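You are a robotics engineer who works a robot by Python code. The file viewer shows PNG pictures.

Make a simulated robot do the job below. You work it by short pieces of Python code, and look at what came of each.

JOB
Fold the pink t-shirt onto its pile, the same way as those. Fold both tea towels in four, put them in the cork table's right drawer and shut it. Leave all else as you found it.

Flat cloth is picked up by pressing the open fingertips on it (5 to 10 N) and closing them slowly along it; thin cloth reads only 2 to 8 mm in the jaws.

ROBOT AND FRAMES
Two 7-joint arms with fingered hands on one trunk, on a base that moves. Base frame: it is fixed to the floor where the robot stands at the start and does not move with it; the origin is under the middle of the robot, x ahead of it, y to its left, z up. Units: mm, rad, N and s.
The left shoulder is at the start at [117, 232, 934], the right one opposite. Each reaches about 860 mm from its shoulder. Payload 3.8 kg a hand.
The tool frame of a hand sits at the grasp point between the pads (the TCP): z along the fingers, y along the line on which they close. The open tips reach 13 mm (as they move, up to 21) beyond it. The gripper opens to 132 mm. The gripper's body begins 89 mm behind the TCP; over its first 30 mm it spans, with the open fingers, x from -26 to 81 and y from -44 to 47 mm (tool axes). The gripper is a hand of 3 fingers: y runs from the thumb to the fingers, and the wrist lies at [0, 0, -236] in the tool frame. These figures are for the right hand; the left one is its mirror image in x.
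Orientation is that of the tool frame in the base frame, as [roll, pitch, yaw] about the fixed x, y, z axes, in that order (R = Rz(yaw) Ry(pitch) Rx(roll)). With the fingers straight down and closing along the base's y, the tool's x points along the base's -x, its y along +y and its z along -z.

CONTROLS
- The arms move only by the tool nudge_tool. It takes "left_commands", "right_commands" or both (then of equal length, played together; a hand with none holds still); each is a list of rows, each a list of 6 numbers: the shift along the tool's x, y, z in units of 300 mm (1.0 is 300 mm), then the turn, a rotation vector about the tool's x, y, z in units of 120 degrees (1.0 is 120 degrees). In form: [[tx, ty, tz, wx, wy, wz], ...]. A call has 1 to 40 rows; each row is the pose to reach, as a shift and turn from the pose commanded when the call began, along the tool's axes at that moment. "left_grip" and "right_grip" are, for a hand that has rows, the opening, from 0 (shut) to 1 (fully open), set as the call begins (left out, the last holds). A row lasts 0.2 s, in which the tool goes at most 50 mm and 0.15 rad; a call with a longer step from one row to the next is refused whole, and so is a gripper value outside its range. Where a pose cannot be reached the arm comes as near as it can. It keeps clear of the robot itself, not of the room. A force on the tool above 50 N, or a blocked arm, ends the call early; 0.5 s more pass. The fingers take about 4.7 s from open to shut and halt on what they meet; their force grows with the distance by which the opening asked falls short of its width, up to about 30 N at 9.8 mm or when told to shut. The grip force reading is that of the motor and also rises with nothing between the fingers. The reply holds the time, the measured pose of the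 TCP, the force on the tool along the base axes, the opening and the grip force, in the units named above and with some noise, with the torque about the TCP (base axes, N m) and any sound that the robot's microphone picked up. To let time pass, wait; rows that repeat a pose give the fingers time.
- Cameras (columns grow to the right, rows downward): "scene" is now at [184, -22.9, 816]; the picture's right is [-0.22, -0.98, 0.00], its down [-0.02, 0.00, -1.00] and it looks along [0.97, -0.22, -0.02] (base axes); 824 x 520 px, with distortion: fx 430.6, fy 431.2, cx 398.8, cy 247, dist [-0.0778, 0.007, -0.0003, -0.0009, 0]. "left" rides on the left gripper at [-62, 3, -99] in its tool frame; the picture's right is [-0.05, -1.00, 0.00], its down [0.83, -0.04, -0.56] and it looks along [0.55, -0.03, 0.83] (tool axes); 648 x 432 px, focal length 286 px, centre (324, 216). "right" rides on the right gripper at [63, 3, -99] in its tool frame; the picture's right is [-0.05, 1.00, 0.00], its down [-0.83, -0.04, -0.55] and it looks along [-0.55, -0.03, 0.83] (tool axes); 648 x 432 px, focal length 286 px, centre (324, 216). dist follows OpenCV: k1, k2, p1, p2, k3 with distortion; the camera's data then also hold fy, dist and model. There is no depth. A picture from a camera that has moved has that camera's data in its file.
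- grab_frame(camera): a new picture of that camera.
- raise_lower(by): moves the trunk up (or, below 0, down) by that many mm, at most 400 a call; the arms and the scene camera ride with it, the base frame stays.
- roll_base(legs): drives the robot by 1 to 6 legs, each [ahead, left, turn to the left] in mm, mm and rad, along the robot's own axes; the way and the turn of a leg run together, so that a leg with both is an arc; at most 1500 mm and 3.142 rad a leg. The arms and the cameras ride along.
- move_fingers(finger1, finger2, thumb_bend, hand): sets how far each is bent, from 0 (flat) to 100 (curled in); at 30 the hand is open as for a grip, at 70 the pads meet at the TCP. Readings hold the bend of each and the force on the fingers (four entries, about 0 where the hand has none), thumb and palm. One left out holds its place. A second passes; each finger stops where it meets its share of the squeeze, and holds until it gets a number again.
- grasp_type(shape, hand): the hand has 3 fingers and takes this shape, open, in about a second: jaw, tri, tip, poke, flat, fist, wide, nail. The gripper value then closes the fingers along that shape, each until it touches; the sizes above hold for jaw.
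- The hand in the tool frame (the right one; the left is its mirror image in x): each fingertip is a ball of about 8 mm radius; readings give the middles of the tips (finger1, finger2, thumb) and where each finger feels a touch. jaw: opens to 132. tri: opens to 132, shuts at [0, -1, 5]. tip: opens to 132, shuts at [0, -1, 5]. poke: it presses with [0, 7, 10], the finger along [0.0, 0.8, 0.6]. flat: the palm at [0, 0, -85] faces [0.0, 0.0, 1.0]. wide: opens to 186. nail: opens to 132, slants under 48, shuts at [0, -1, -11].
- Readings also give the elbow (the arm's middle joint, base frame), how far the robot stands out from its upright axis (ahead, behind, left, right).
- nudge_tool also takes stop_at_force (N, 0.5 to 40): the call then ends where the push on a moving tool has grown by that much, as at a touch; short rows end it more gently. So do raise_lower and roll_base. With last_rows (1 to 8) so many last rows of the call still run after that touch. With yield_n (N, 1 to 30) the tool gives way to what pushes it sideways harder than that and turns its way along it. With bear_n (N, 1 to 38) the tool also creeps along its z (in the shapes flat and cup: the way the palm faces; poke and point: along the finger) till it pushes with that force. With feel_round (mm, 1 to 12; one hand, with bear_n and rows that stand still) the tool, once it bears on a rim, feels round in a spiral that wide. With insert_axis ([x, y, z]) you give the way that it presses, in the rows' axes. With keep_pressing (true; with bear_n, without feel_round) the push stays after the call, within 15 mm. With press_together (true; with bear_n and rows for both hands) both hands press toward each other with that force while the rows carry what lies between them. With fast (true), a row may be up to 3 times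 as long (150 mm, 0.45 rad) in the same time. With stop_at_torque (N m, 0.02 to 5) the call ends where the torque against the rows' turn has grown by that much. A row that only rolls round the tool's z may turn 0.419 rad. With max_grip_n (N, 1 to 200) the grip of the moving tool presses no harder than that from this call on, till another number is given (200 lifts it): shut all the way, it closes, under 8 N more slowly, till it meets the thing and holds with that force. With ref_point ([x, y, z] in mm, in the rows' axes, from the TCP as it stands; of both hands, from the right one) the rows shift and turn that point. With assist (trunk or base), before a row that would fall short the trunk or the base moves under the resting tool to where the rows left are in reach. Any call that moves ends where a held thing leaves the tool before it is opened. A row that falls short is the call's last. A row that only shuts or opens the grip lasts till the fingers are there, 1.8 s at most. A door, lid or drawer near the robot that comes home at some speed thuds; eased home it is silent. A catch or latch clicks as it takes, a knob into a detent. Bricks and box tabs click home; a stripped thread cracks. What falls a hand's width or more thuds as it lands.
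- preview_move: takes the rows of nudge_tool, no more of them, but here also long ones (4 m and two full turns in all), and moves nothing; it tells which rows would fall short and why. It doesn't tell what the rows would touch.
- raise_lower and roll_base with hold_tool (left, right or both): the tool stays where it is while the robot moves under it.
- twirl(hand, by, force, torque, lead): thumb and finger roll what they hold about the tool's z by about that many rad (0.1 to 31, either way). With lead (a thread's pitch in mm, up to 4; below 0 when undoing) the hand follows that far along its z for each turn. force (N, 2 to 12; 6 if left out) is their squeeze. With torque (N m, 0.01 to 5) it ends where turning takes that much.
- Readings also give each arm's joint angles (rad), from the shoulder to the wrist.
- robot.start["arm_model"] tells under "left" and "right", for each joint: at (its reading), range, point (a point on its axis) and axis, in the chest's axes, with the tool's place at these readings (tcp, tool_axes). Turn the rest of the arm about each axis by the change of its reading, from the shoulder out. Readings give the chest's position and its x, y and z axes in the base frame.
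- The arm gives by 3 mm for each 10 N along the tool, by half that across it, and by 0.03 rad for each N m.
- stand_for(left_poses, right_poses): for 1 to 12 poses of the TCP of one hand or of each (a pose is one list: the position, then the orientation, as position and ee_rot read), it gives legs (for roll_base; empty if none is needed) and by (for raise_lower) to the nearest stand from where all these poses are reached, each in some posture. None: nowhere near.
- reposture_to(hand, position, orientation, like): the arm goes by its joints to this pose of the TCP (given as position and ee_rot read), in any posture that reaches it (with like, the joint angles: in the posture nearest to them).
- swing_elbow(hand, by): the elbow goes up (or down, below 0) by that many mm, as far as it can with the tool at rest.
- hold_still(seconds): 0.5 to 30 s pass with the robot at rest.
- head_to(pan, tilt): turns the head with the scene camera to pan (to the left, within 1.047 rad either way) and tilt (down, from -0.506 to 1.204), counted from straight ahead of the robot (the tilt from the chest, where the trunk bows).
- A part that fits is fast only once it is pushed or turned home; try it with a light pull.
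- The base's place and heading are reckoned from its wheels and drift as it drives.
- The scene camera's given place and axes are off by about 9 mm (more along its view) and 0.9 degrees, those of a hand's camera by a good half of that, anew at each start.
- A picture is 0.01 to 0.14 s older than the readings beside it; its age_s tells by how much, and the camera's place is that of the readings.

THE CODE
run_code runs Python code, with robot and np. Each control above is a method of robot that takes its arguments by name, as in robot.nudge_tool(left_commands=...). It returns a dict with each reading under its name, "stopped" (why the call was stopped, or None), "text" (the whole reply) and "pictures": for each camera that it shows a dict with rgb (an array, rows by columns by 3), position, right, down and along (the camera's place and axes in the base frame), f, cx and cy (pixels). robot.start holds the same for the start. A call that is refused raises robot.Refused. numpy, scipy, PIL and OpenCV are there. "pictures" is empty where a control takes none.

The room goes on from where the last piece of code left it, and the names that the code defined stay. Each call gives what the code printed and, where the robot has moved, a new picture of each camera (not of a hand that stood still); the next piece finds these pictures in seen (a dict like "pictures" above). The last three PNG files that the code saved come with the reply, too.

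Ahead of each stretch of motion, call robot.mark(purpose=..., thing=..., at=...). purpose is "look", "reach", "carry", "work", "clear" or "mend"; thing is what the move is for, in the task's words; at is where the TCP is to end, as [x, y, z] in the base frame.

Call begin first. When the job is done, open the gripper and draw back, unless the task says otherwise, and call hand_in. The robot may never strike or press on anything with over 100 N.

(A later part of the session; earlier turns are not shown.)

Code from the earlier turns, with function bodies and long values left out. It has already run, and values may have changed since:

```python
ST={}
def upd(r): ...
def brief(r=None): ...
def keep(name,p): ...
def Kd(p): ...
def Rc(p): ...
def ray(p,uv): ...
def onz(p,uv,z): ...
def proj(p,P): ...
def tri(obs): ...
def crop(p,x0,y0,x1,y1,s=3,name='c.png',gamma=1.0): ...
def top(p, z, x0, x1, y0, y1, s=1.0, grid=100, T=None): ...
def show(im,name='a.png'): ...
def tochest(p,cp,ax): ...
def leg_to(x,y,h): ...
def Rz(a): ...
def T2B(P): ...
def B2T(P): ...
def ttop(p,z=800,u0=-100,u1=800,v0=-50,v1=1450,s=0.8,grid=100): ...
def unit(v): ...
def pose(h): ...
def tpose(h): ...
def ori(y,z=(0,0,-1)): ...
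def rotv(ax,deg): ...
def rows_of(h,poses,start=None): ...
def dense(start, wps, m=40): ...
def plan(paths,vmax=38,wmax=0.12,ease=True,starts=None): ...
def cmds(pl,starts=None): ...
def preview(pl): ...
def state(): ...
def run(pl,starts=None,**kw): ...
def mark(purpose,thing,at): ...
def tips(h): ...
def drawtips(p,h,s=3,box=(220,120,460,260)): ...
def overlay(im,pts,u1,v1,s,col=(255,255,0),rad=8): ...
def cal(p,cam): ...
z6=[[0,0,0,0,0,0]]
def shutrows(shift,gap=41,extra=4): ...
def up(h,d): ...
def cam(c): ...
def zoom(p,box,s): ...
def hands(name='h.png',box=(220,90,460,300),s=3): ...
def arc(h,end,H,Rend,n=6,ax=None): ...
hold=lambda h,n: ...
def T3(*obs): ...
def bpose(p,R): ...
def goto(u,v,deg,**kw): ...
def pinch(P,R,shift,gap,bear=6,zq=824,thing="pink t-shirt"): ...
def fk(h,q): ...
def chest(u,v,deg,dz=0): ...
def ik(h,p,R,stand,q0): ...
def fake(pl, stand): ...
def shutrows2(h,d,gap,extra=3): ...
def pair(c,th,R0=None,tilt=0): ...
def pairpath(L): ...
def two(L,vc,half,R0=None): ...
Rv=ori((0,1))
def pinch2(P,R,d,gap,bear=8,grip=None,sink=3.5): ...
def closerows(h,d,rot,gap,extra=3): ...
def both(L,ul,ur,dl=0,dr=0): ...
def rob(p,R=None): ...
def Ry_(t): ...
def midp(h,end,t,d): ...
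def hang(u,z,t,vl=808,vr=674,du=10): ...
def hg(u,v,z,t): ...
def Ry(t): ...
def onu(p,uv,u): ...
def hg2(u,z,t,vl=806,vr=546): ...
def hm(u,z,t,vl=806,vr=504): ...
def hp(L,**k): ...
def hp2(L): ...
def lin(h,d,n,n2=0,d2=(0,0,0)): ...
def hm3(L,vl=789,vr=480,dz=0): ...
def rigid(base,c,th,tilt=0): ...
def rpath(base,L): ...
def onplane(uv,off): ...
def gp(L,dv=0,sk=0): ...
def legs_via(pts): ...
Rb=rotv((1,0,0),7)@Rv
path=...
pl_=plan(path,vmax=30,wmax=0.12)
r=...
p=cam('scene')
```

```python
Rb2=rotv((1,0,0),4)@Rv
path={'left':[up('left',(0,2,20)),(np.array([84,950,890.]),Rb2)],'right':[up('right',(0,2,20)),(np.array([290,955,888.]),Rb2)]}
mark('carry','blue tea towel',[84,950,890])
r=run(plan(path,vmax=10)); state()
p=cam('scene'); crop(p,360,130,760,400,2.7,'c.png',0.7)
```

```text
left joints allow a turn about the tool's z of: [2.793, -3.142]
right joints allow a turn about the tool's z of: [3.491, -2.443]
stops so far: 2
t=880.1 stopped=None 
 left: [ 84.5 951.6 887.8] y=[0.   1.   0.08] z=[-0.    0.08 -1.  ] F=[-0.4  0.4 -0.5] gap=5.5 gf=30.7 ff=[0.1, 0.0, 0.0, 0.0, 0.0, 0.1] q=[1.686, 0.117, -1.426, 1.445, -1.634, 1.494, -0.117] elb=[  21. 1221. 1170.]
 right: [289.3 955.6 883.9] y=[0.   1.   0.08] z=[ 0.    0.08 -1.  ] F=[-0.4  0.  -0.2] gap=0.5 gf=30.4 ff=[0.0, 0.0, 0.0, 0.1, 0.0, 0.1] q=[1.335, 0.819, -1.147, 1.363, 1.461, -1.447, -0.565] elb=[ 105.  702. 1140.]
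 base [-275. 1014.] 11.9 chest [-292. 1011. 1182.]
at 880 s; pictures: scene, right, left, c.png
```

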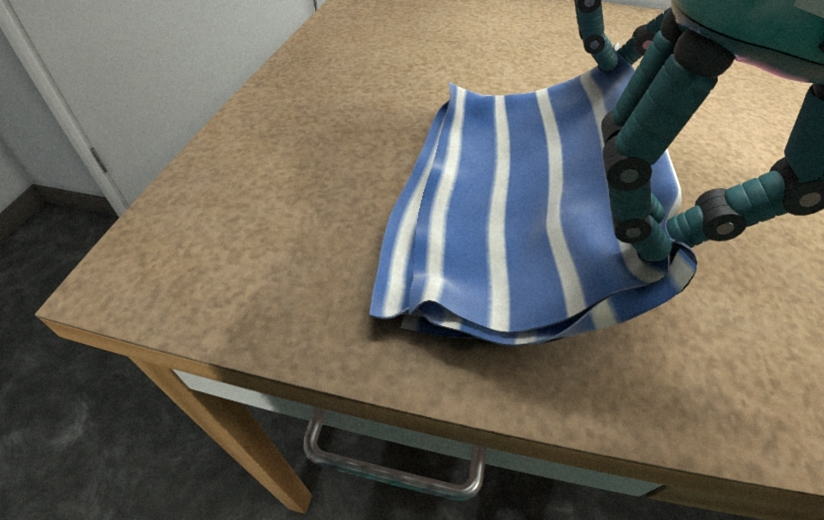

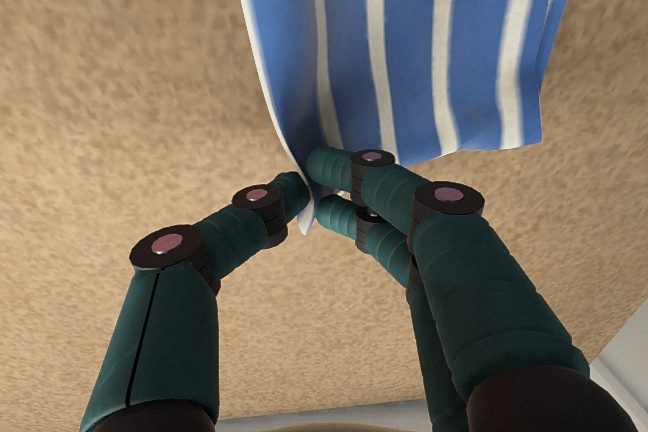

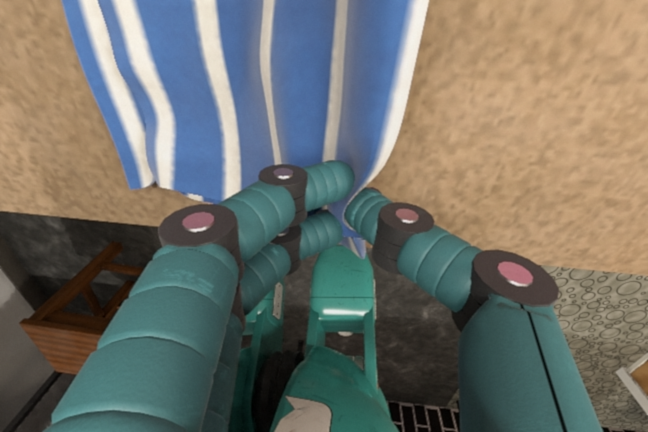

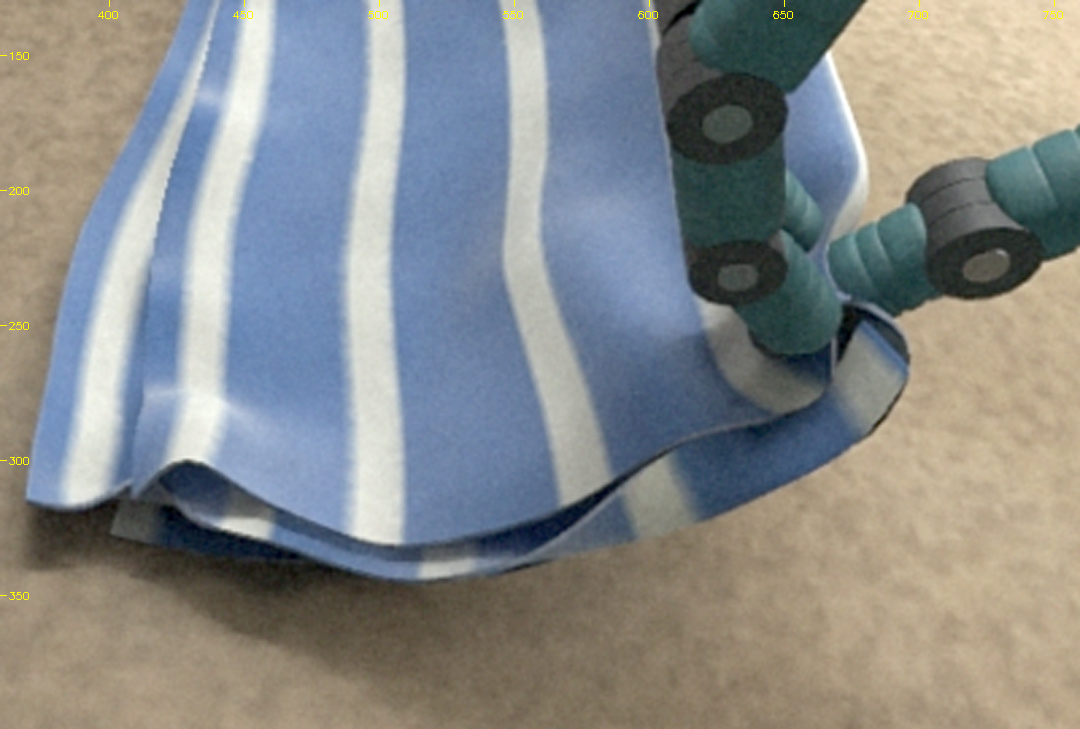

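```python
path={'left':[(np.array([86,975,950.]),Rv),(np.array([88,995,1012.]),Rv)],'right':[(np.array([290,978,948.]),Rv),(np.array([291,995,1010.]),Rv)]}
pl_=plan(path,vmax=13); r=preview(pl_)
if 'every row' in r['text']:
    mark('carry','blue tea towel',[88,995,1012])
    r=run(pl_); state()
    hands()
```

```text
every row is in reach
left fingertips at the last pose, as now bent (base frame): [[1278.0, 456.0, 1008.0], [1256.0, 465.0, 1009.0], [1263.0, 448.0, 1010.0]]
right fingertips at the last pose, as now bent (base frame): [[1445.0, 393.0, 1006.0], [1468.0, 386.0, 1006.0], [1451.0, 375.0, 1006.0]]
left joints allow a turn about the tool's z of: [2.793, -3.142]
right joints allow a turn about the tool's z of: [3.491, -2.443]
stops so far: 2
t=883.4 stopped=None 
 left: [  88.6  995.2 1011.1] y=[ 0.    1.   -0.01] z=[-0.   -0.01 -1.  ] F=[-0.8  0.  -0.7] gap=5.5 gf=30.9 ff=[0.1, 0.0, 0.1, 0.1, 0.1, 0.0] q=[1.794, 0.367, -1.236, 1.639, -1.464, 1.6, -0.138] elb=[  20. 1287. 1234.]
 right: [ 290.6  996.4 1009.3] y=[-0.    1.   -0.01] z=[-0.   -0.01 -1.  ] F=[-0.2  0.2 -0.6] gap=0.5 gf=30.5 ff=[0.1, 0.1, 0.0, 0.1, 0.0, 0.0] q=[1.595, 0.73, -1.127, 1.246, 1.553, -1.707, -0.517] elb=[ 120.  755. 1208.]
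 base [-275. 1014.] 11.9 chest [-292. 1011. 1182.]
at 884 s; pictures: scene, right, left, h.png
```

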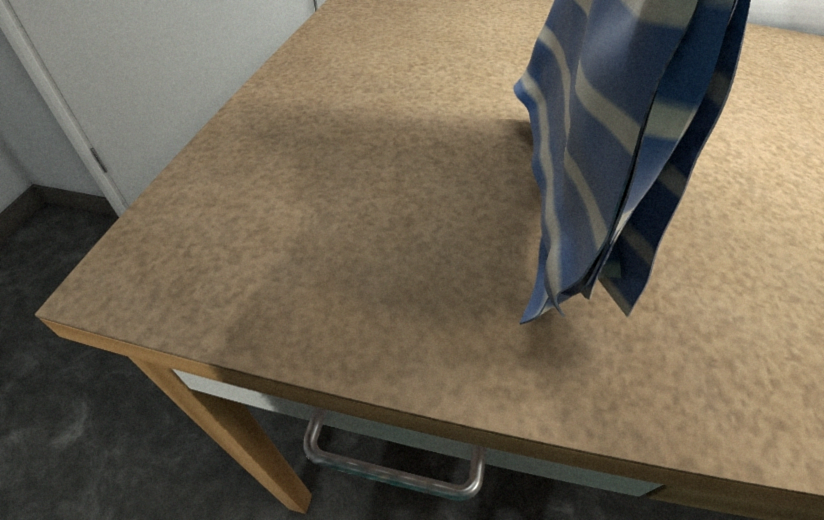

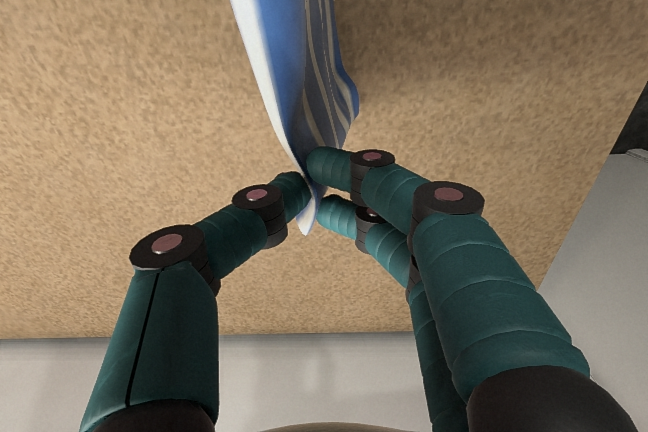

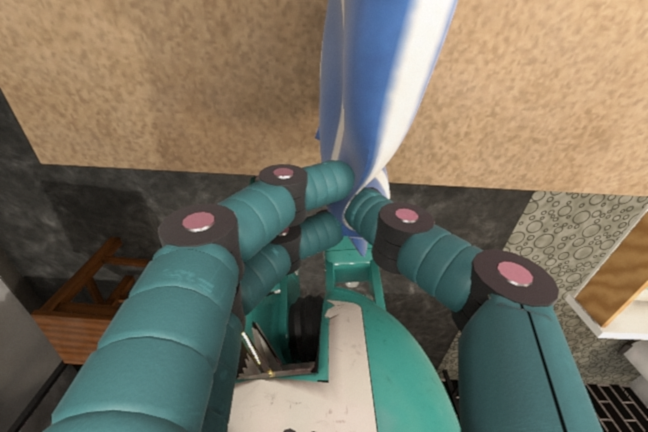

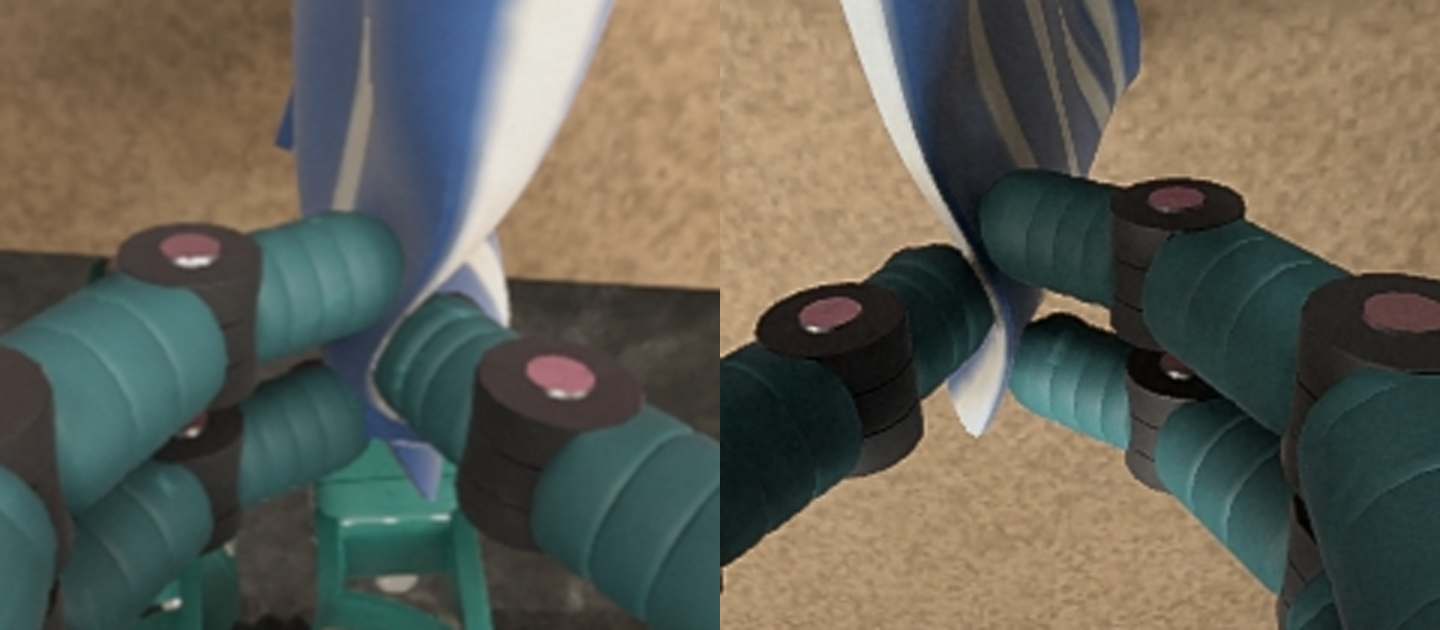

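```python
mark('carry','blue tea towel',[-275,140,1011])
L=legs_via([(-622,700,0),(-625,240,0)]); print(np.round(L,2))
r=upd(robot.roll_base(legs=L)); state()
```

```text
[[-3.7873e+02 -2.7674e+02 -2.1000e-01]
 [-3.0000e+00 -4.6000e+02  0.0000e+00]]
t=891.5 stopped=None 
 left: [-277.8  131.6 1011.4] y=[ 0.21  0.98 -0.01] z=[-0.   -0.01 -1.  ] F=[-0.7  0.4 -0.5] gap=5.3 gf=29.9 ff=[0.0, 0.0, 0.1, 0.0, 0.1, 0.1] q=[1.794, 0.367, -1.236, 1.641, -1.464, 1.6, -0.138] elb=[-283.  431. 1234.]
 right: [ -80.    89.9 1009.4] y=[ 0.21  0.98 -0.01] z=[-0.01 -0.01 -1.  ] F=[-0.4  0.6 -0.5] gap=0.5 gf=30.0 ff=[0.0, 0.0, 0.1, 0.0, 0.1, 0.1] q=[1.595, 0.73, -1.127, 1.248, 1.553, -1.707, -0.517] elb=[-298. -110. 1208.]
 base [-631.  227.] 0.2 chest [-647.  227. 1182.]
at 892 s; pictures: scene, right, left
```

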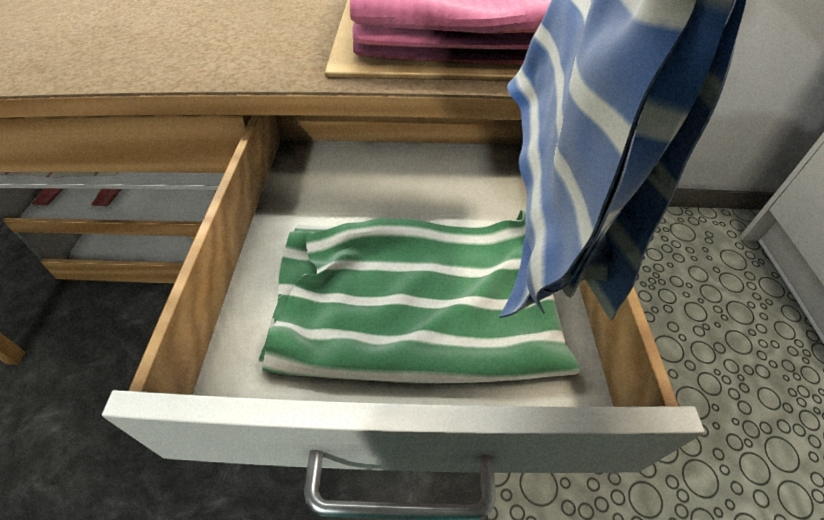

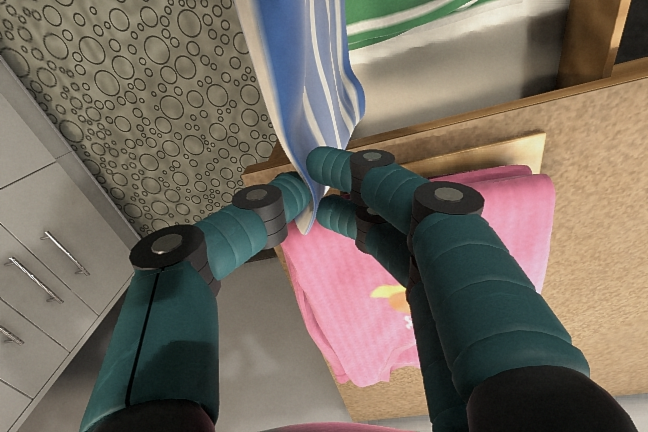

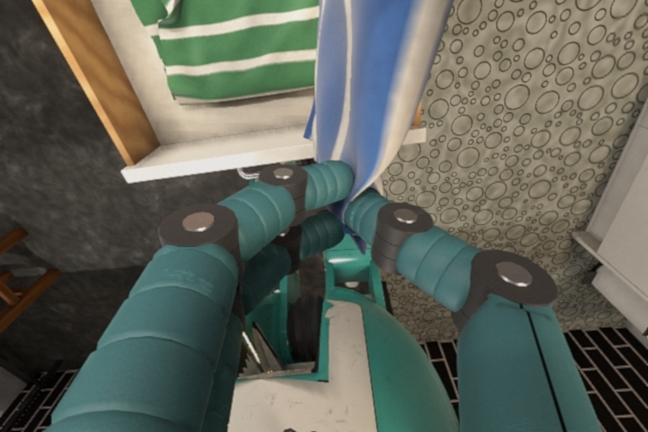

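```python
p=cam('scene')
for n,uv,z in [('FL inner',(112,390),766),('FR inner',(695,407),766),('wallL near',(143,392),752),('wallL far',(254,117),752),('wallR near',(668,406),752),('edgeL',(100,94),802),('edgeR',(500,98),802),('green NL',(263,369),695),('green NR',(579,372),695),('green FL',(288,232),695),('green FM',(400,218),700)]:
    print(n,B2T(onz(p,uv,z)).round())
BB=(tpose('left'),tpose('right'))
path=rpath(BB,[((-195,160,1008),143),((-215,198,995),113),((-235,212,972),88.5)])
pl_=plan(path,vmax=24,wmax=0.09); r=preview(pl_)
if 'every row' in r['text']:
    mark('carry','blue tea towel',path['left'][-1][0])
    r=run(pl_); state()
```

```text
FL inner [-328.  412.  766.]
FR inner [-341.   37.  766.]
wallL near [-323.  399.  752.]
wallL far [ 13. 397. 752.]
wallR near [-334.   46.  752.]
edgeL [-13. 552. 802.]
edgeR [-33. 121. 802.]
green NL [-278.  339.  695.]
green NR [-282.   75.  695.]
green FL [-121.  344.  695.]
green FM [-105.  224.  700.]
every row is in reach
left fingertips at the last pose, as now bent (base frame): [[716.0, -70.0, 970.0], [727.0, -48.0, 970.0], [709.0, -54.0, 971.0]]
right fingertips at the last pose, as now bent (base frame): [[649.0, -235.0, 968.0], [641.0, -257.0, 967.0], [630.0, -240.0, 968.0]]
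left joints allow a turn about the tool's z of: [1.222, -4.712]
right joints allow a turn about the tool's z of: [1.571, -4.363]
stops so far: 2
t=897.3 stopped=None 
 left: [-232.2  312.4  973. ] y=[ 1.   -0.03 -0.  ] z=[-0.  0. -1.] F=[-0.6  0.3 -0.3] gap=4.8 gf=29.9 ff=[0.0, 0.0, 0.0, 0.0, 0.1, 0.1] q=[1.534, 0.846, -1.187, 1.932, -1.546, 1.607, -1.772] elb=[-310.  601. 1199.]
 right: [-236.8  111.5  971.9] y=[ 1.   -0.03 -0.01] z=[-0.01  0.   -1.  ] F=[-0.4  0.8 -0.2] gap=0.0 gf=29.8 ff=[0.0, 0.0, 0.0, 0.0, 0.1, 0.0] q=[1.442, 0.906, -1.094, 1.984, 1.569, -1.658, 1.396] elb=[-325. -173. 1182.]
 base [-631.  226.] 0.2 chest [-646.  226. 1182.]
at 897 s; pictures: scene, right, left
```

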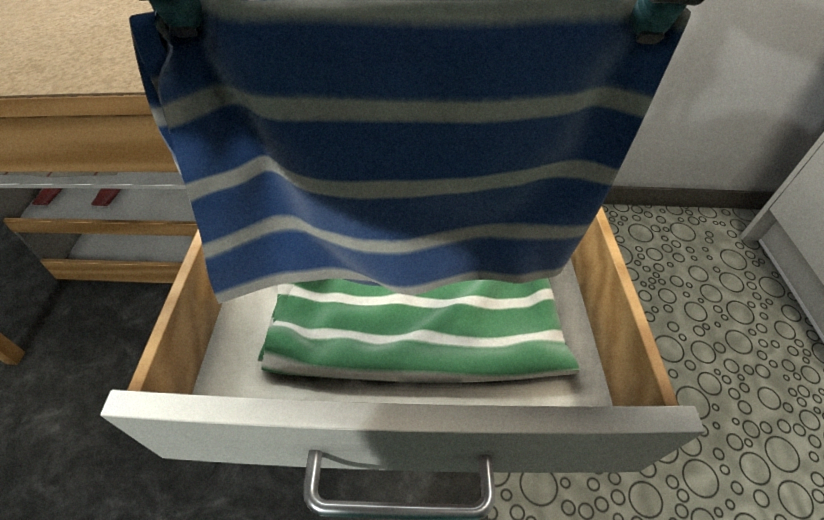

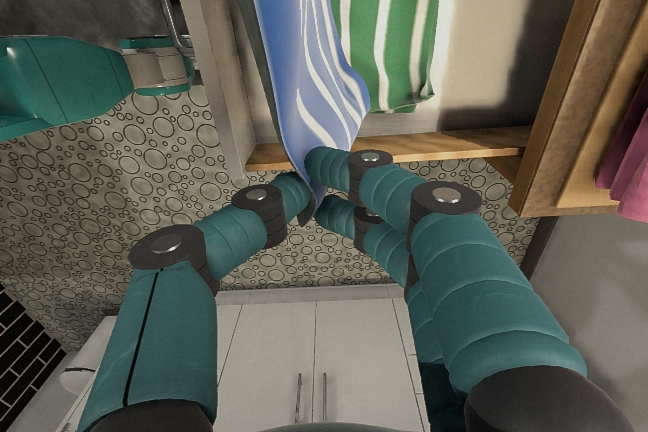

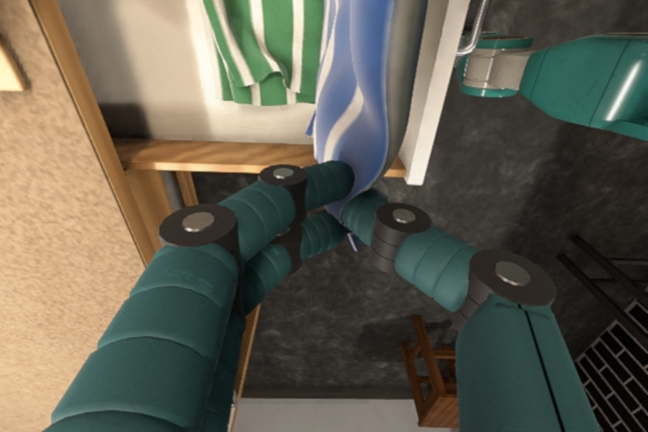

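```python
p=cam('scene'); pl=cam('left'); pr=cam('right')
for n,uv in dict(nearL=(220,302),near1=(300,281),nearM=(400,290),near3=(480,279),nearR=(558,276)).items(): print(n,[onu(p,uv,u).round().tolist() for u in (-275,-255,-235,-215)])
print('R far corner',[B2T(onz(pr,(369,100),z)).round().tolist() for z in (790,810,830)], [B2T(onz(pr,(335,30),z)).round().tolist() for z in (790,810)], 'near',[B2T(onz(pr,(245,20),z)).round().tolist() for z in (810,860,900)])
print('L far corner',[B2T(onz(pl,(307,133),z)).round().tolist() for z in (790,810,830)],[B2T(onz(pl,(325,10),z)).round().tolist() for z in (790,810)], 'near',[B2T(onz(pl,(403,150),z)).round().tolist() for z in (810,860,900)],[B2T(onz(pl,(428,20),z)).round().tolist() for z in (810,860,900)])
print('green edge L',B2T(onz(pl,(222,100),690)).round(),'R',B2T(onz(pr,(434,95),700)).round(), 'front wall',B2T(onz(pl,(407,182),766)).round(),B2T(onz(pr,(245,178),766)).round(),'table edge',B2T(onz(pl,(130,150),802)).round(),B2T(onz(pr,(525,160),790)).round())
crop(pl,250,0,480,260,3.5,'c2.png',0.9); crop(pr,200,0,430,260,3.5,'c3.png',0.8)
```

```text
nearL [[-275.0, 346.0, 789.0], [-255.0, 361.0, 760.0], [-235.0, 375.0, 730.0], [-215.0, 390.0, 700.0]]
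near1 [[-275.0, 287.0, 813.0], [-255.0, 295.0, 786.0], [-235.0, 302.0, 760.0], [-215.0, 310.0, 733.0]]
nearM [[-275.0, 225.0, 803.0], [-255.0, 225.0, 776.0], [-235.0, 225.0, 748.0], [-215.0, 224.0, 720.0]]
near3 [[-275.0, 175.0, 815.0], [-255.0, 169.0, 788.0], [-235.0, 163.0, 762.0], [-215.0, 156.0, 735.0]]
nearR [[-275.0, 127.0, 818.0], [-255.0, 114.0, 791.0], [-235.0, 102.0, 765.0], [-215.0, 90.0, 739.0]]
R far corner [[-195.0, 107.0, 790.0], [-197.0, 111.0, 810.0], [-200.0, 116.0, 830.0]] [[-223.0, 164.0, 790.0], [-224.0, 165.0, 810.0]] near [[-292.0, 177.0, 810.0], [-280.0, 175.0, 860.0], [-271.0, 174.0, 900.0]]
L far corner [[-214.0, 340.0, 790.0], [-215.0, 333.0, 810.0], [-216.0, 327.0, 830.0]] [[-230.0, 240.0, 790.0], [-230.0, 241.0, 810.0]] near [[-306.0, 348.0, 810.0], [-292.0, 329.0, 860.0], [-280.0, 314.0, 900.0]] [[-308.0, 246.0, 810.0], [-293.0, 246.0, 860.0], [-281.0, 247.0, 900.0]]
green edge L [-102.  332.  690.] R [-104.   86.  700.] front wall [-331.  404.  766.] [-338.   25.  766.] table edge [-41. 356. 802.] [-31.  34. 790.]
at 898 s; pictures: c2.png, c3.png
```

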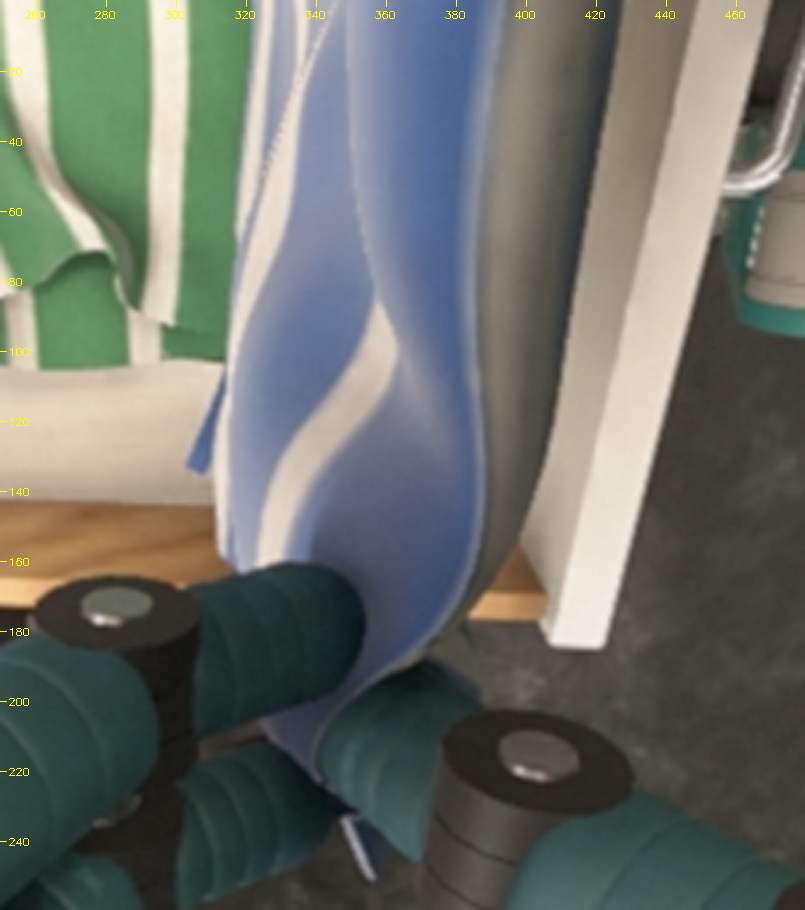

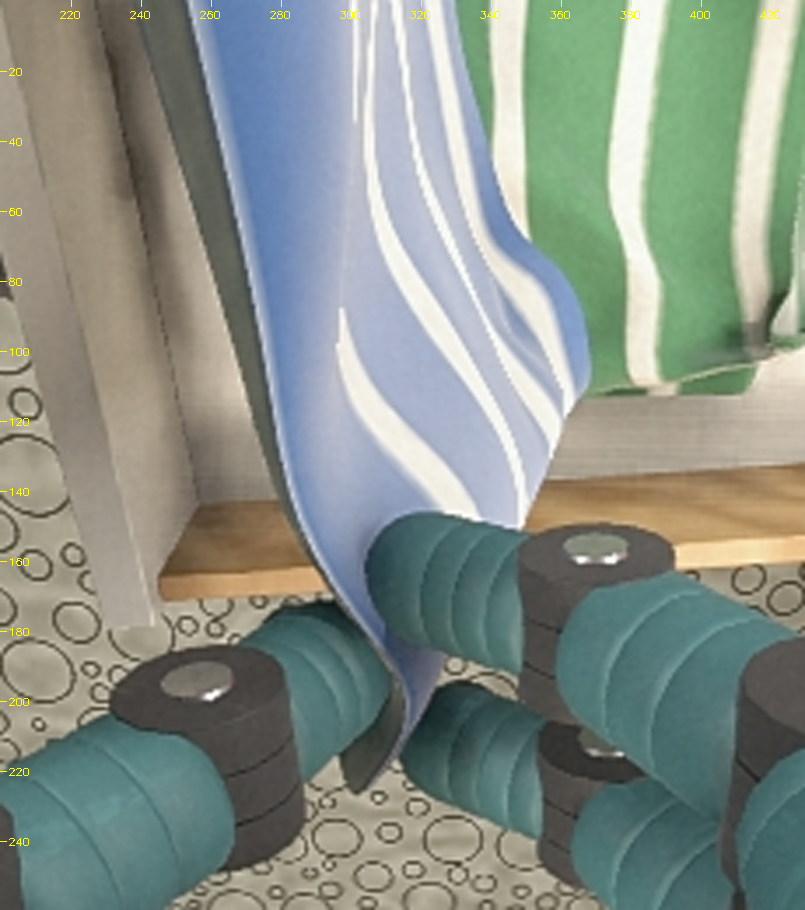

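```python
BB2=(tpose('left'),tpose('right'))
path=rpath(BB2,[((-272,212,935),88.5),((-296,212,895),88.5),((-297,212,880),88.5)])
path2=rpath(BB2,[((-282,212,868),88.5),((-248,212,858),88.5),((-205,212,822),88.5)])
path3=rpath(BB2,[((-160,212,780),88.5),((-115,212,728),88.5)])
allp={h:path[h]+path2[h]+path3[h] for h in path}
r=preview(plan(allp,vmax=20))
if 'every row' in r['text']:
    mark('carry','blue tea towel',path3['left'][-1][0])
    pa=plan(path,vmax=17); pb=plan(path2,vmax=10,starts={h:pa[h][-1] for h in pa})
    r=run({h:pa[h]+pb[h] for h in pa}); state()
```

```text
every row is in reach
left fingertips at the last pose, as now bent (base frame): [[828.0, -113.0, 725.0], [838.0, -91.0, 725.0], [821.0, -97.0, 726.0]]
right fingertips at the last pose, as now bent (base frame): [[760.0, -277.0, 723.0], [752.0, -300.0, 723.0], [741.0, -282.0, 723.0]]
left joints allow a turn about the tool's z of: [1.047, -5.236]
right joints allow a turn about the tool's z of: [2.094, -4.189]
stops so far: 2
t=903.6 stopped=None 
 left: [-202.8  312.7  822.9] y=[ 1.   -0.03 -0.  ] z=[-0.  0. -1.] F=[-0.8  0.1 -0.1] gap=4.8 gf=29.1 ff=[0.0, 0.0, 0.0, 0.1, 0.0, 0.0] q=[1.326, 0.719, -1.349, 1.717, -1.81, 1.396, -1.894] elb=[-313.  583. 1118.]
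 right: [-207.7  111.6  821.2] y=[ 1.   -0.03 -0.01] z=[-0.01  0.01 -1.  ] F=[-0.2  0.9 -0.4] gap=0.0 gf=30.0 ff=[0.1, 0.0, 0.0, 0.0, 0.1, 0.0] q=[1.236, 0.78, -1.26, 1.77, 1.29, -1.438, 1.26] elb=[-331. -158. 1103.]
 base [-631.  226.] 0.2 chest [-647.  226. 1182.]
at 904 s; pictures: scene, right, left
```

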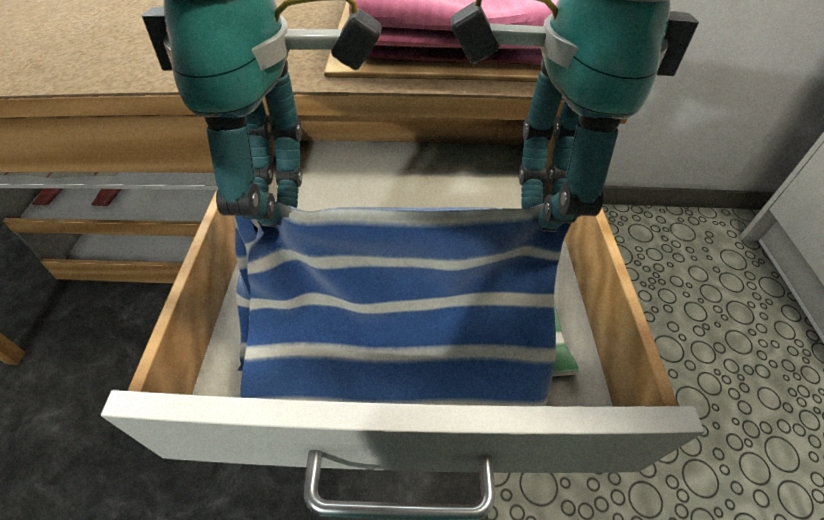

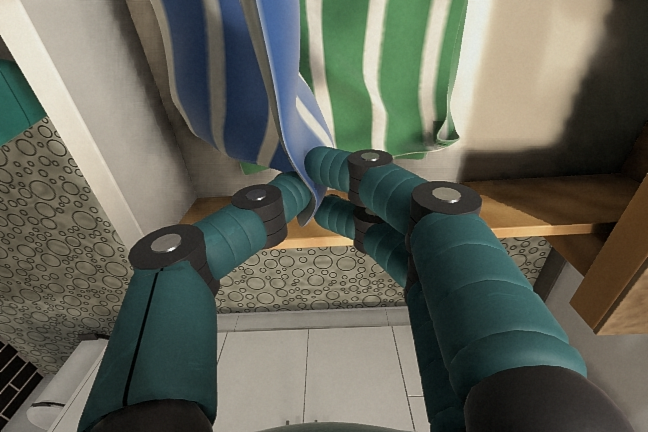

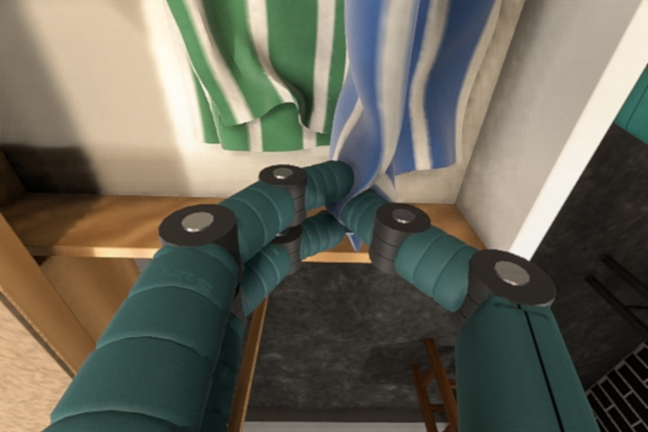

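```python
path3=rpath(BB2,[((-160,208,795),88.5),((-128,205,760),88.5),((-119,205,732),88.5)])
r=run(plan(path3,vmax=10)); state()
p=cam('scene'); show(ttop(p,712,-360,40,30,440,1.8,50),'t.png')
```

```text
left joints allow a turn about the tool's z of: [0.698, -5.585]
right joints allow a turn about the tool's z of: [2.094, -3.84]
stops so far: 2
t=908.2 stopped=None 
 left: [-116.7  305.5  732.3] y=[ 1.   -0.04 -0.  ] z=[-0.  0. -1.] F=[-0.8 -0.2 -0.2] gap=4.8 gf=30.2 ff=[0.0, 0.0, 0.0, 0.0, 0.1, 0.0] q=[1.278, 0.454, -1.388, 1.093, -1.808, 1.241, -2.26] elb=[-307.  510. 1073.]
 right: [-121.8  104.2  731.5] y=[ 1.   -0.04 -0.01] z=[-0.01  0.   -1.  ] F=[-0.2  1.   0.4] gap=0.0 gf=30.3 ff=[0.1, 0.0, 0.1, 0.1, 0.1, 0.0] q=[1.204, 0.553, -1.307, 1.183, 1.274, -1.276, 0.922] elb=[-321.  -96. 1064.]
 base [-631.  226.] 0.2 chest [-647.  226. 1182.]
at 908 s; pictures: scene, right, left, t.png
```

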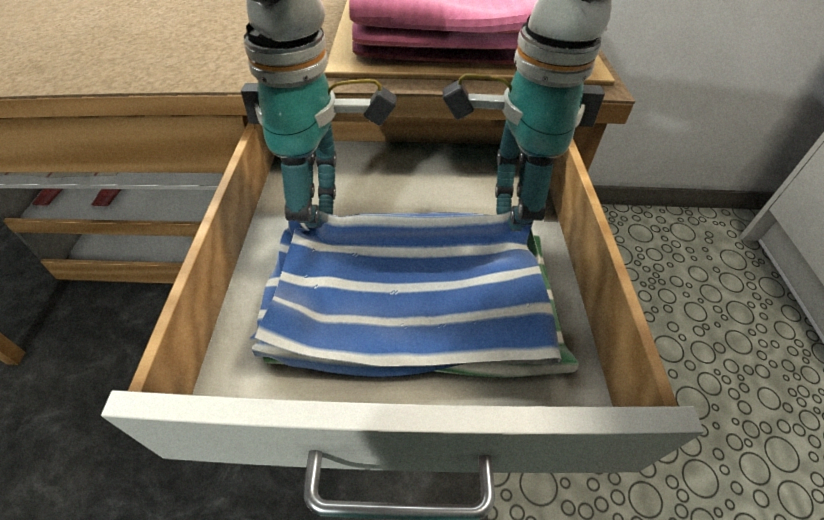

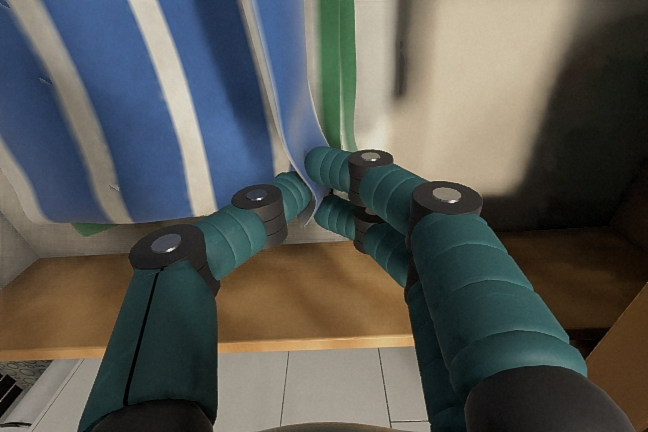

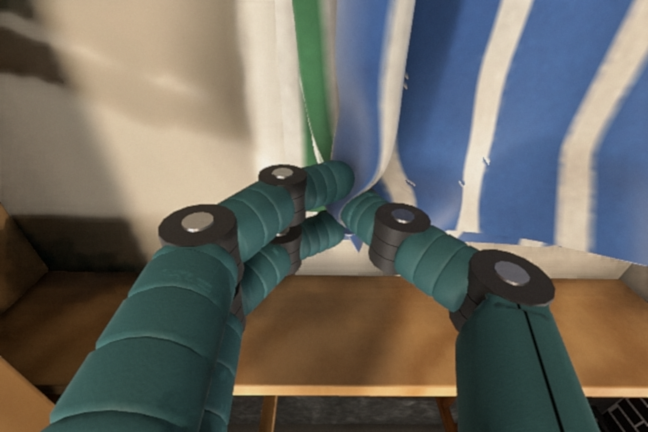

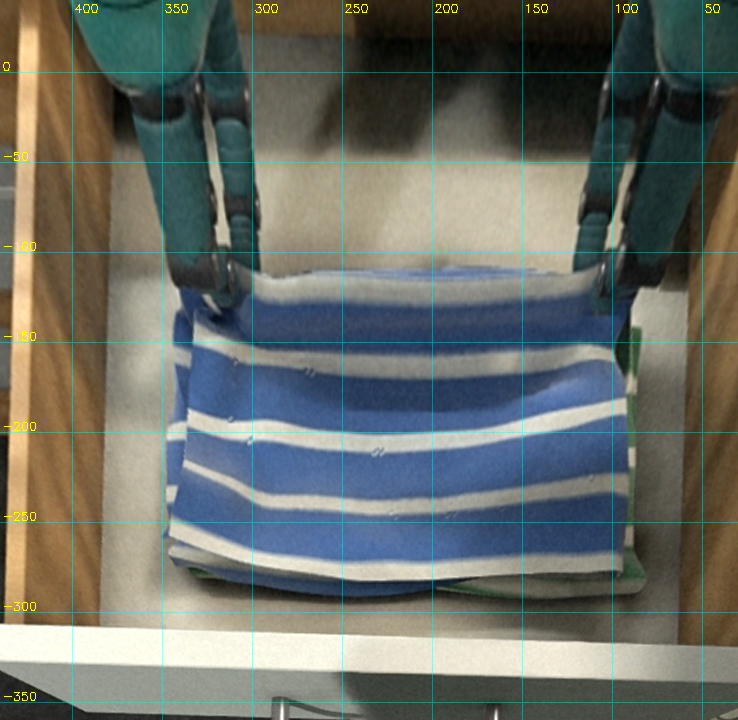

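```python
mark('clear','blue tea towel',[-150,315,880])
r=upd(robot.nudge_tool(left_commands=lin('left',(7,0,-1),8),right_commands=lin('right',(9,0,2),8),left_grip=0.22,right_grip=0.22)); state()
path={'left':[up('left',(3,0,14)),up('left',(0,3,50)),up('left',(-40,20,150))],'right':[up('right',(4,0,14)),up('right',(2,-3,50)),up('right',(-40,-10,150))]}
r=run(plan(path,vmax=18)); state()
p=cam('scene'); show(ttop(p,712,-360,40,30,440,1.8,50),'t.png'); crop(p,230,190,600,400,3,'c.png',0.8)
```

```text
t=910.1 stopped=None 
 left: [-109.3  306.   731.1] y=[ 1.   -0.04 -0.  ] z=[-0.  0. -1.] F=[-1.1  0.2 -0.3] gap=29.9 gf=0.1 ff=[0.1, 0.0, 0.0, 0.0, 0.0, 0.0] q=[1.281, 0.435, -1.384, 1.04, -1.798, 1.237, -2.295] elb=[-307.  504. 1072.]
 right: [-113.1  104.3  733.3] y=[ 1.   -0.04 -0.01] z=[-0.01  0.   -1.  ] F=[-0.4  0.3 -0.4] gap=29.9 gf=0.0 ff=[0.0, 0.0, 0.0, 0.1, 0.0, 0.1] q=[1.213, 0.536, -1.299, 1.136, 1.285, -1.278, 0.89] elb=[-318.  -90. 1065.]
 base [-631.  226.] 0.2 chest [-647.  226. 1182.]
left joints allow a turn about the tool's z of: [0.873, -5.061]
right joints allow a turn about the tool's z of: [1.92, -4.014]
stops so far: 2
t=912.9 stopped=None 
 left: [-148.8  325.2  881.1] y=[ 1.   -0.04 -0.  ] z=[-0.  0. -1.] F=[-0.7  0.4 -0.3] gap=29.9 gf=0.1 ff=[0.0, 0.0, 0.1, 0.0, 0.1, 0.1] q=[1.435, 0.733, -1.293, 1.56, -1.681, 1.463, -2.065] elb=[-303.  577. 1154.]
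 right: [-152.7   94.2  883.6] y=[ 1.   -0.04 -0.01] z=[-0.01 -0.   -1.  ] F=[-0.3  0.5 -0.1] gap=29.9 gf=0.0 ff=[0.0, 0.1, 0.0, 0.0, 0.0, 0.0] q=[1.351, 0.796, -1.196, 1.611, 1.417, -1.524, 1.112] elb=[-318. -153. 1140.]
 base [-631.  226.] 0.2 chest [-647.  226. 1182.]
at 913 s; pictures: scene, right, left, t.png, c.png
```

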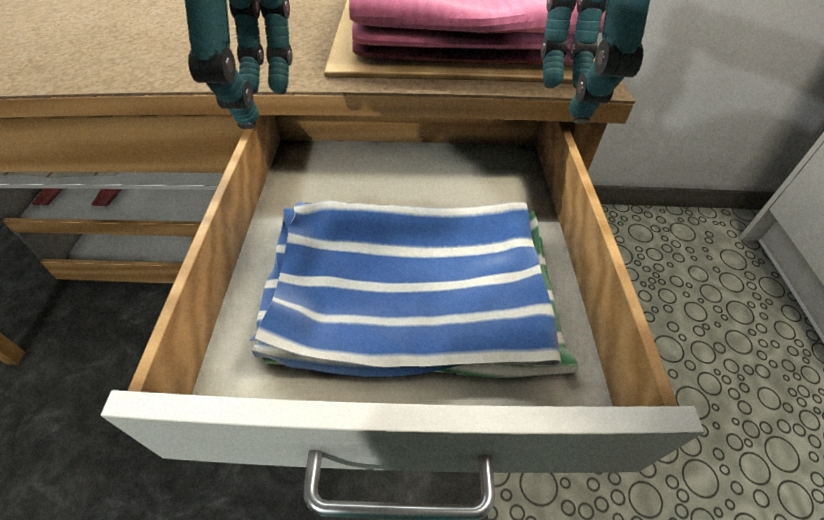

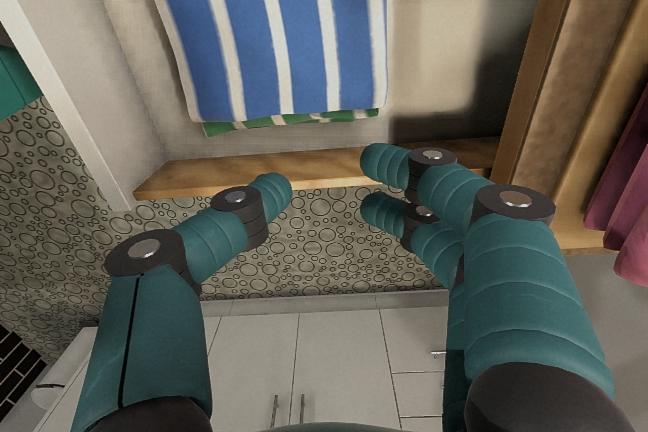

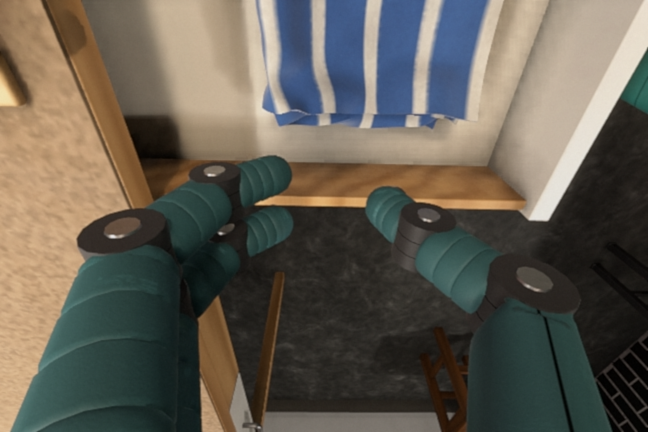

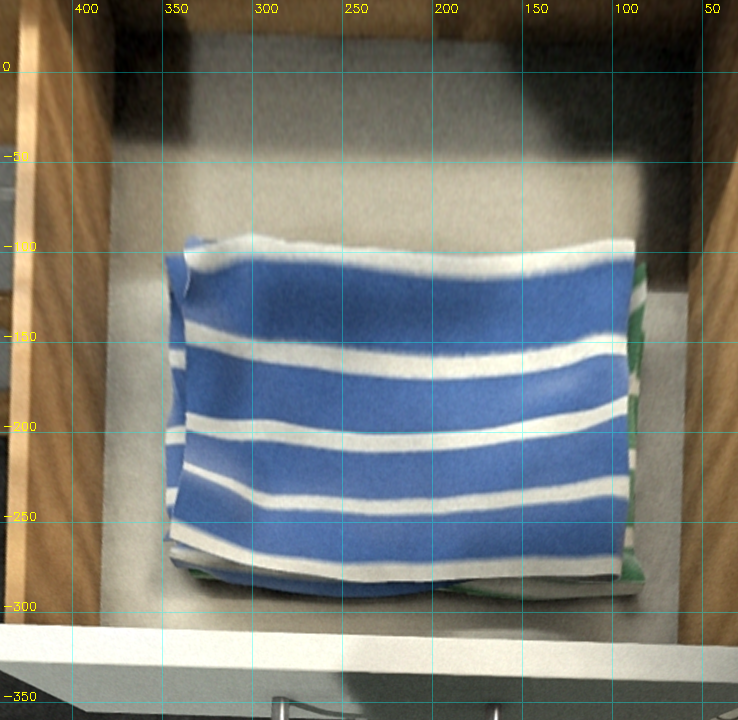

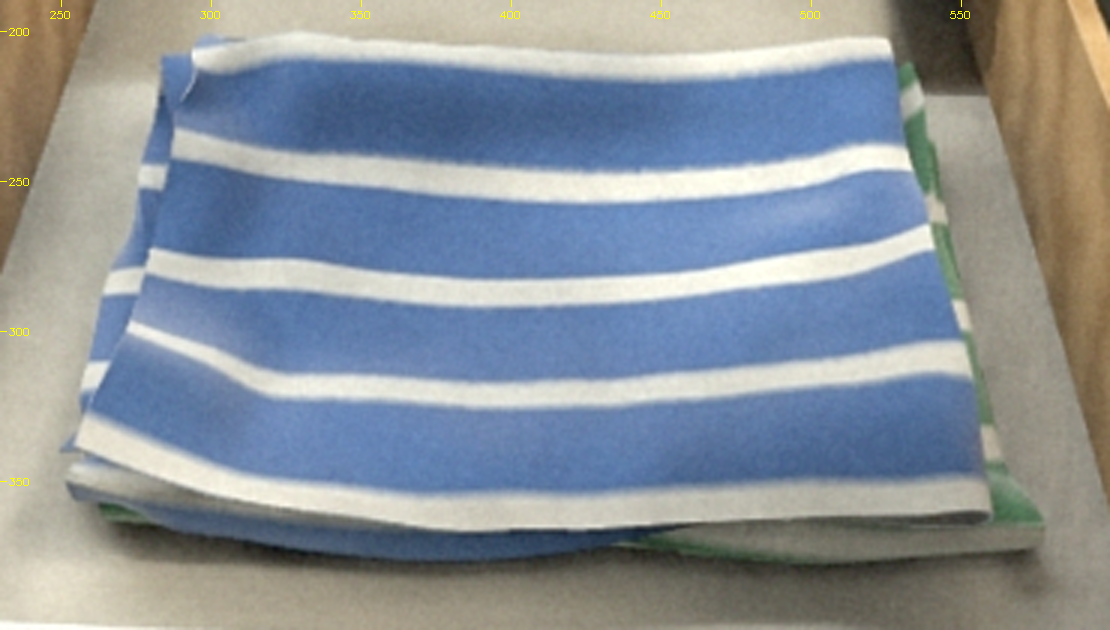

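```python
p=cam('scene'); pl=cam('left'); pr=cam('right')
print('blue crease R',T3((p,(526,205)),(pr,(381,106))),'blue corner R',T3((p,(559,356)),(pr,(191,119))),'blue L',T3((p,(256,338)),(pl,(478,120))),'crease L',T3((p,(295,209)),(pl,(283,112))), 'wave',T3((p,(539,269)),(pr,(286,113))))
print('panel',T3((p,(103,416)),(pl,(548,221))),T3((p,(703,432)),(pr,(112,211))))
print('panel bottom',onu(p,(165,458),-345).round(),onu(p,(640,471),-356).round(),'posts',onu(p,(314,453),-349).round(),onu(p,(487,459),-353).round())
def pushR(th): return Ry(-th)@Rz(np.radians(-1.5))@Rv
for th0 in (25,35,45):
    path={'right':[(np.array([-290,75,870.]),Ry(-12)@Rz(np.radians(-45))@Rv),(np.array([-385,90,810.]),pushR(th0-5)),(np.array([-390,95,722.]),pushR(th0)),(np.array([-300,95,718.]),pushR(th0+8)),(np.array([-150,92,712.]),pushR(62)),(np.array([0,90,710.]),pushR(72))]}
    print(th0); r=preview(plan(path,vmax=30))
```

```text
blue crease R (array([-101.5,   87.5,  715.8]), [2.0, 2.0]) blue corner R (array([-276.6,   92.5,  714.1]), [3.6, 3.6]) blue L (array([-274.7,  330.1,  740.7]), [3.4, 3.4]) crease L (array([-111.2,  330.2,  719. ]), [3.1, 3.1]) wave (array([-187.5,   90.3,  714.9]), [3.6, 3.6])
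panel (array([-347.5,  406.4,  771.1]), [0.5, 0.5]) (array([-355. ,   29.8,  761.9]), [4.8, 4.8])
panel bottom [-345.  411.  672.] [-356.   37.  673.] posts [-349.  285.  712.] [-353.  164.  710.]
25
right hand would fall short: row 13, 14, 15 (row 13: joint 4, 6 at its end (1 is at the shoulder); short by 19.0 mm and 0.122 rad; another posture of the arm reaches the last pose; with assist the robot looks for a place from which the rows are in reach)
right fingertips at the last pose, as now bent (base frame): [[867.0, -329.0, 697.0], [874.0, -332.0, 720.0], [852.0, -373.0, 708.0]]
35
right hand would fall short: row 12, 13, 14, 15, 16 (row 12: joint 4, 6 at its end (1 is at the shoulder); short by 17.0 mm and 0.105 rad; another posture of the arm reaches the last pose; with assist the robot looks for a place from which the rows are in reach)
right fingertips at the last pose, as now bent (base frame): [[867.0, -329.0, 697.0], [874.0, -332.0, 720.0], [852.0, -373.0, 708.0]]
45
right hand would fall short: row 12, 13, 14, 15, 16, 17, 18 (row 12: joint 4, 6 at its end (1 is at the shoulder); short by 17.0 mm and 0.105 rad; another posture of the arm reaches the last pose; with assist the robot looks for a place from which the rows are in reach)
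right fingertips at the last pose, as now bent (base frame): [[867.0, -329.0, 697.0], [874.0, -332.0, 720.0], [852.0, -373.0, 708.0]]
at 913 s; pictures: scene
```

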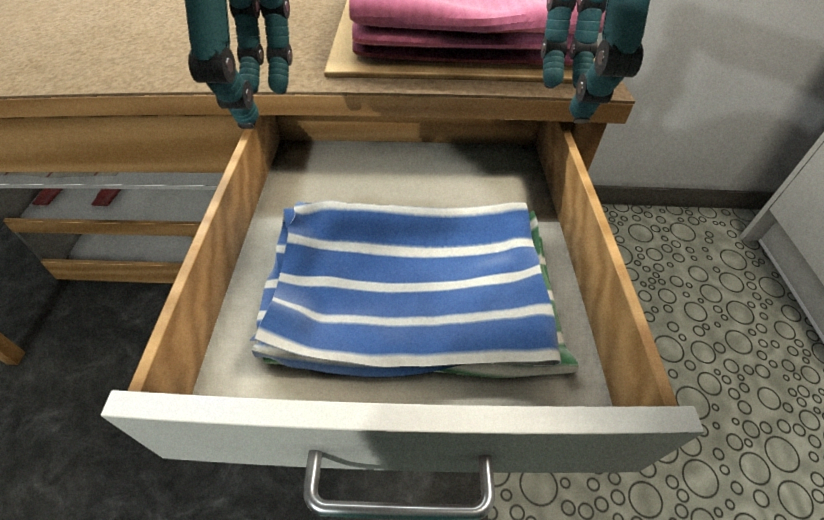

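```python
for th0,ths in ((10,18),(5,12),(12,22),(0,10)):
  for v in (90,65):
    path={'right':[(np.array([-270,v,840.]),Ry(-4)@Rz(np.radians(-45))@Rv),(np.array([-372,v,805.]),pushR(th0)),(np.array([-384,v,770.]),pushR((th0+ths)/2)),(np.array([-382,v,735.]),pushR(ths)),(np.array([-300,v,730.]),pushR(ths+14)),(np.array([-150,v,718.]),pushR(58)),(np.array([0,v,710.]),pushR(72))]}
    r=robot.preview_move(**cmds(plan(path,vmax=32))); print(th0,ths,v,r['text'].split('\n')[0][:170])
```

```text
10 18 90 every row is in reach
10 18 65 every row is in reach
5 12 90 every row is in reach
5 12 65 every row is in reach
12 22 90 every row is in reach
12 22 65 every row is in reach
0 10 90 every row is in reach
0 10 65 every row is in reach
at 913 s; pictures: scene
```

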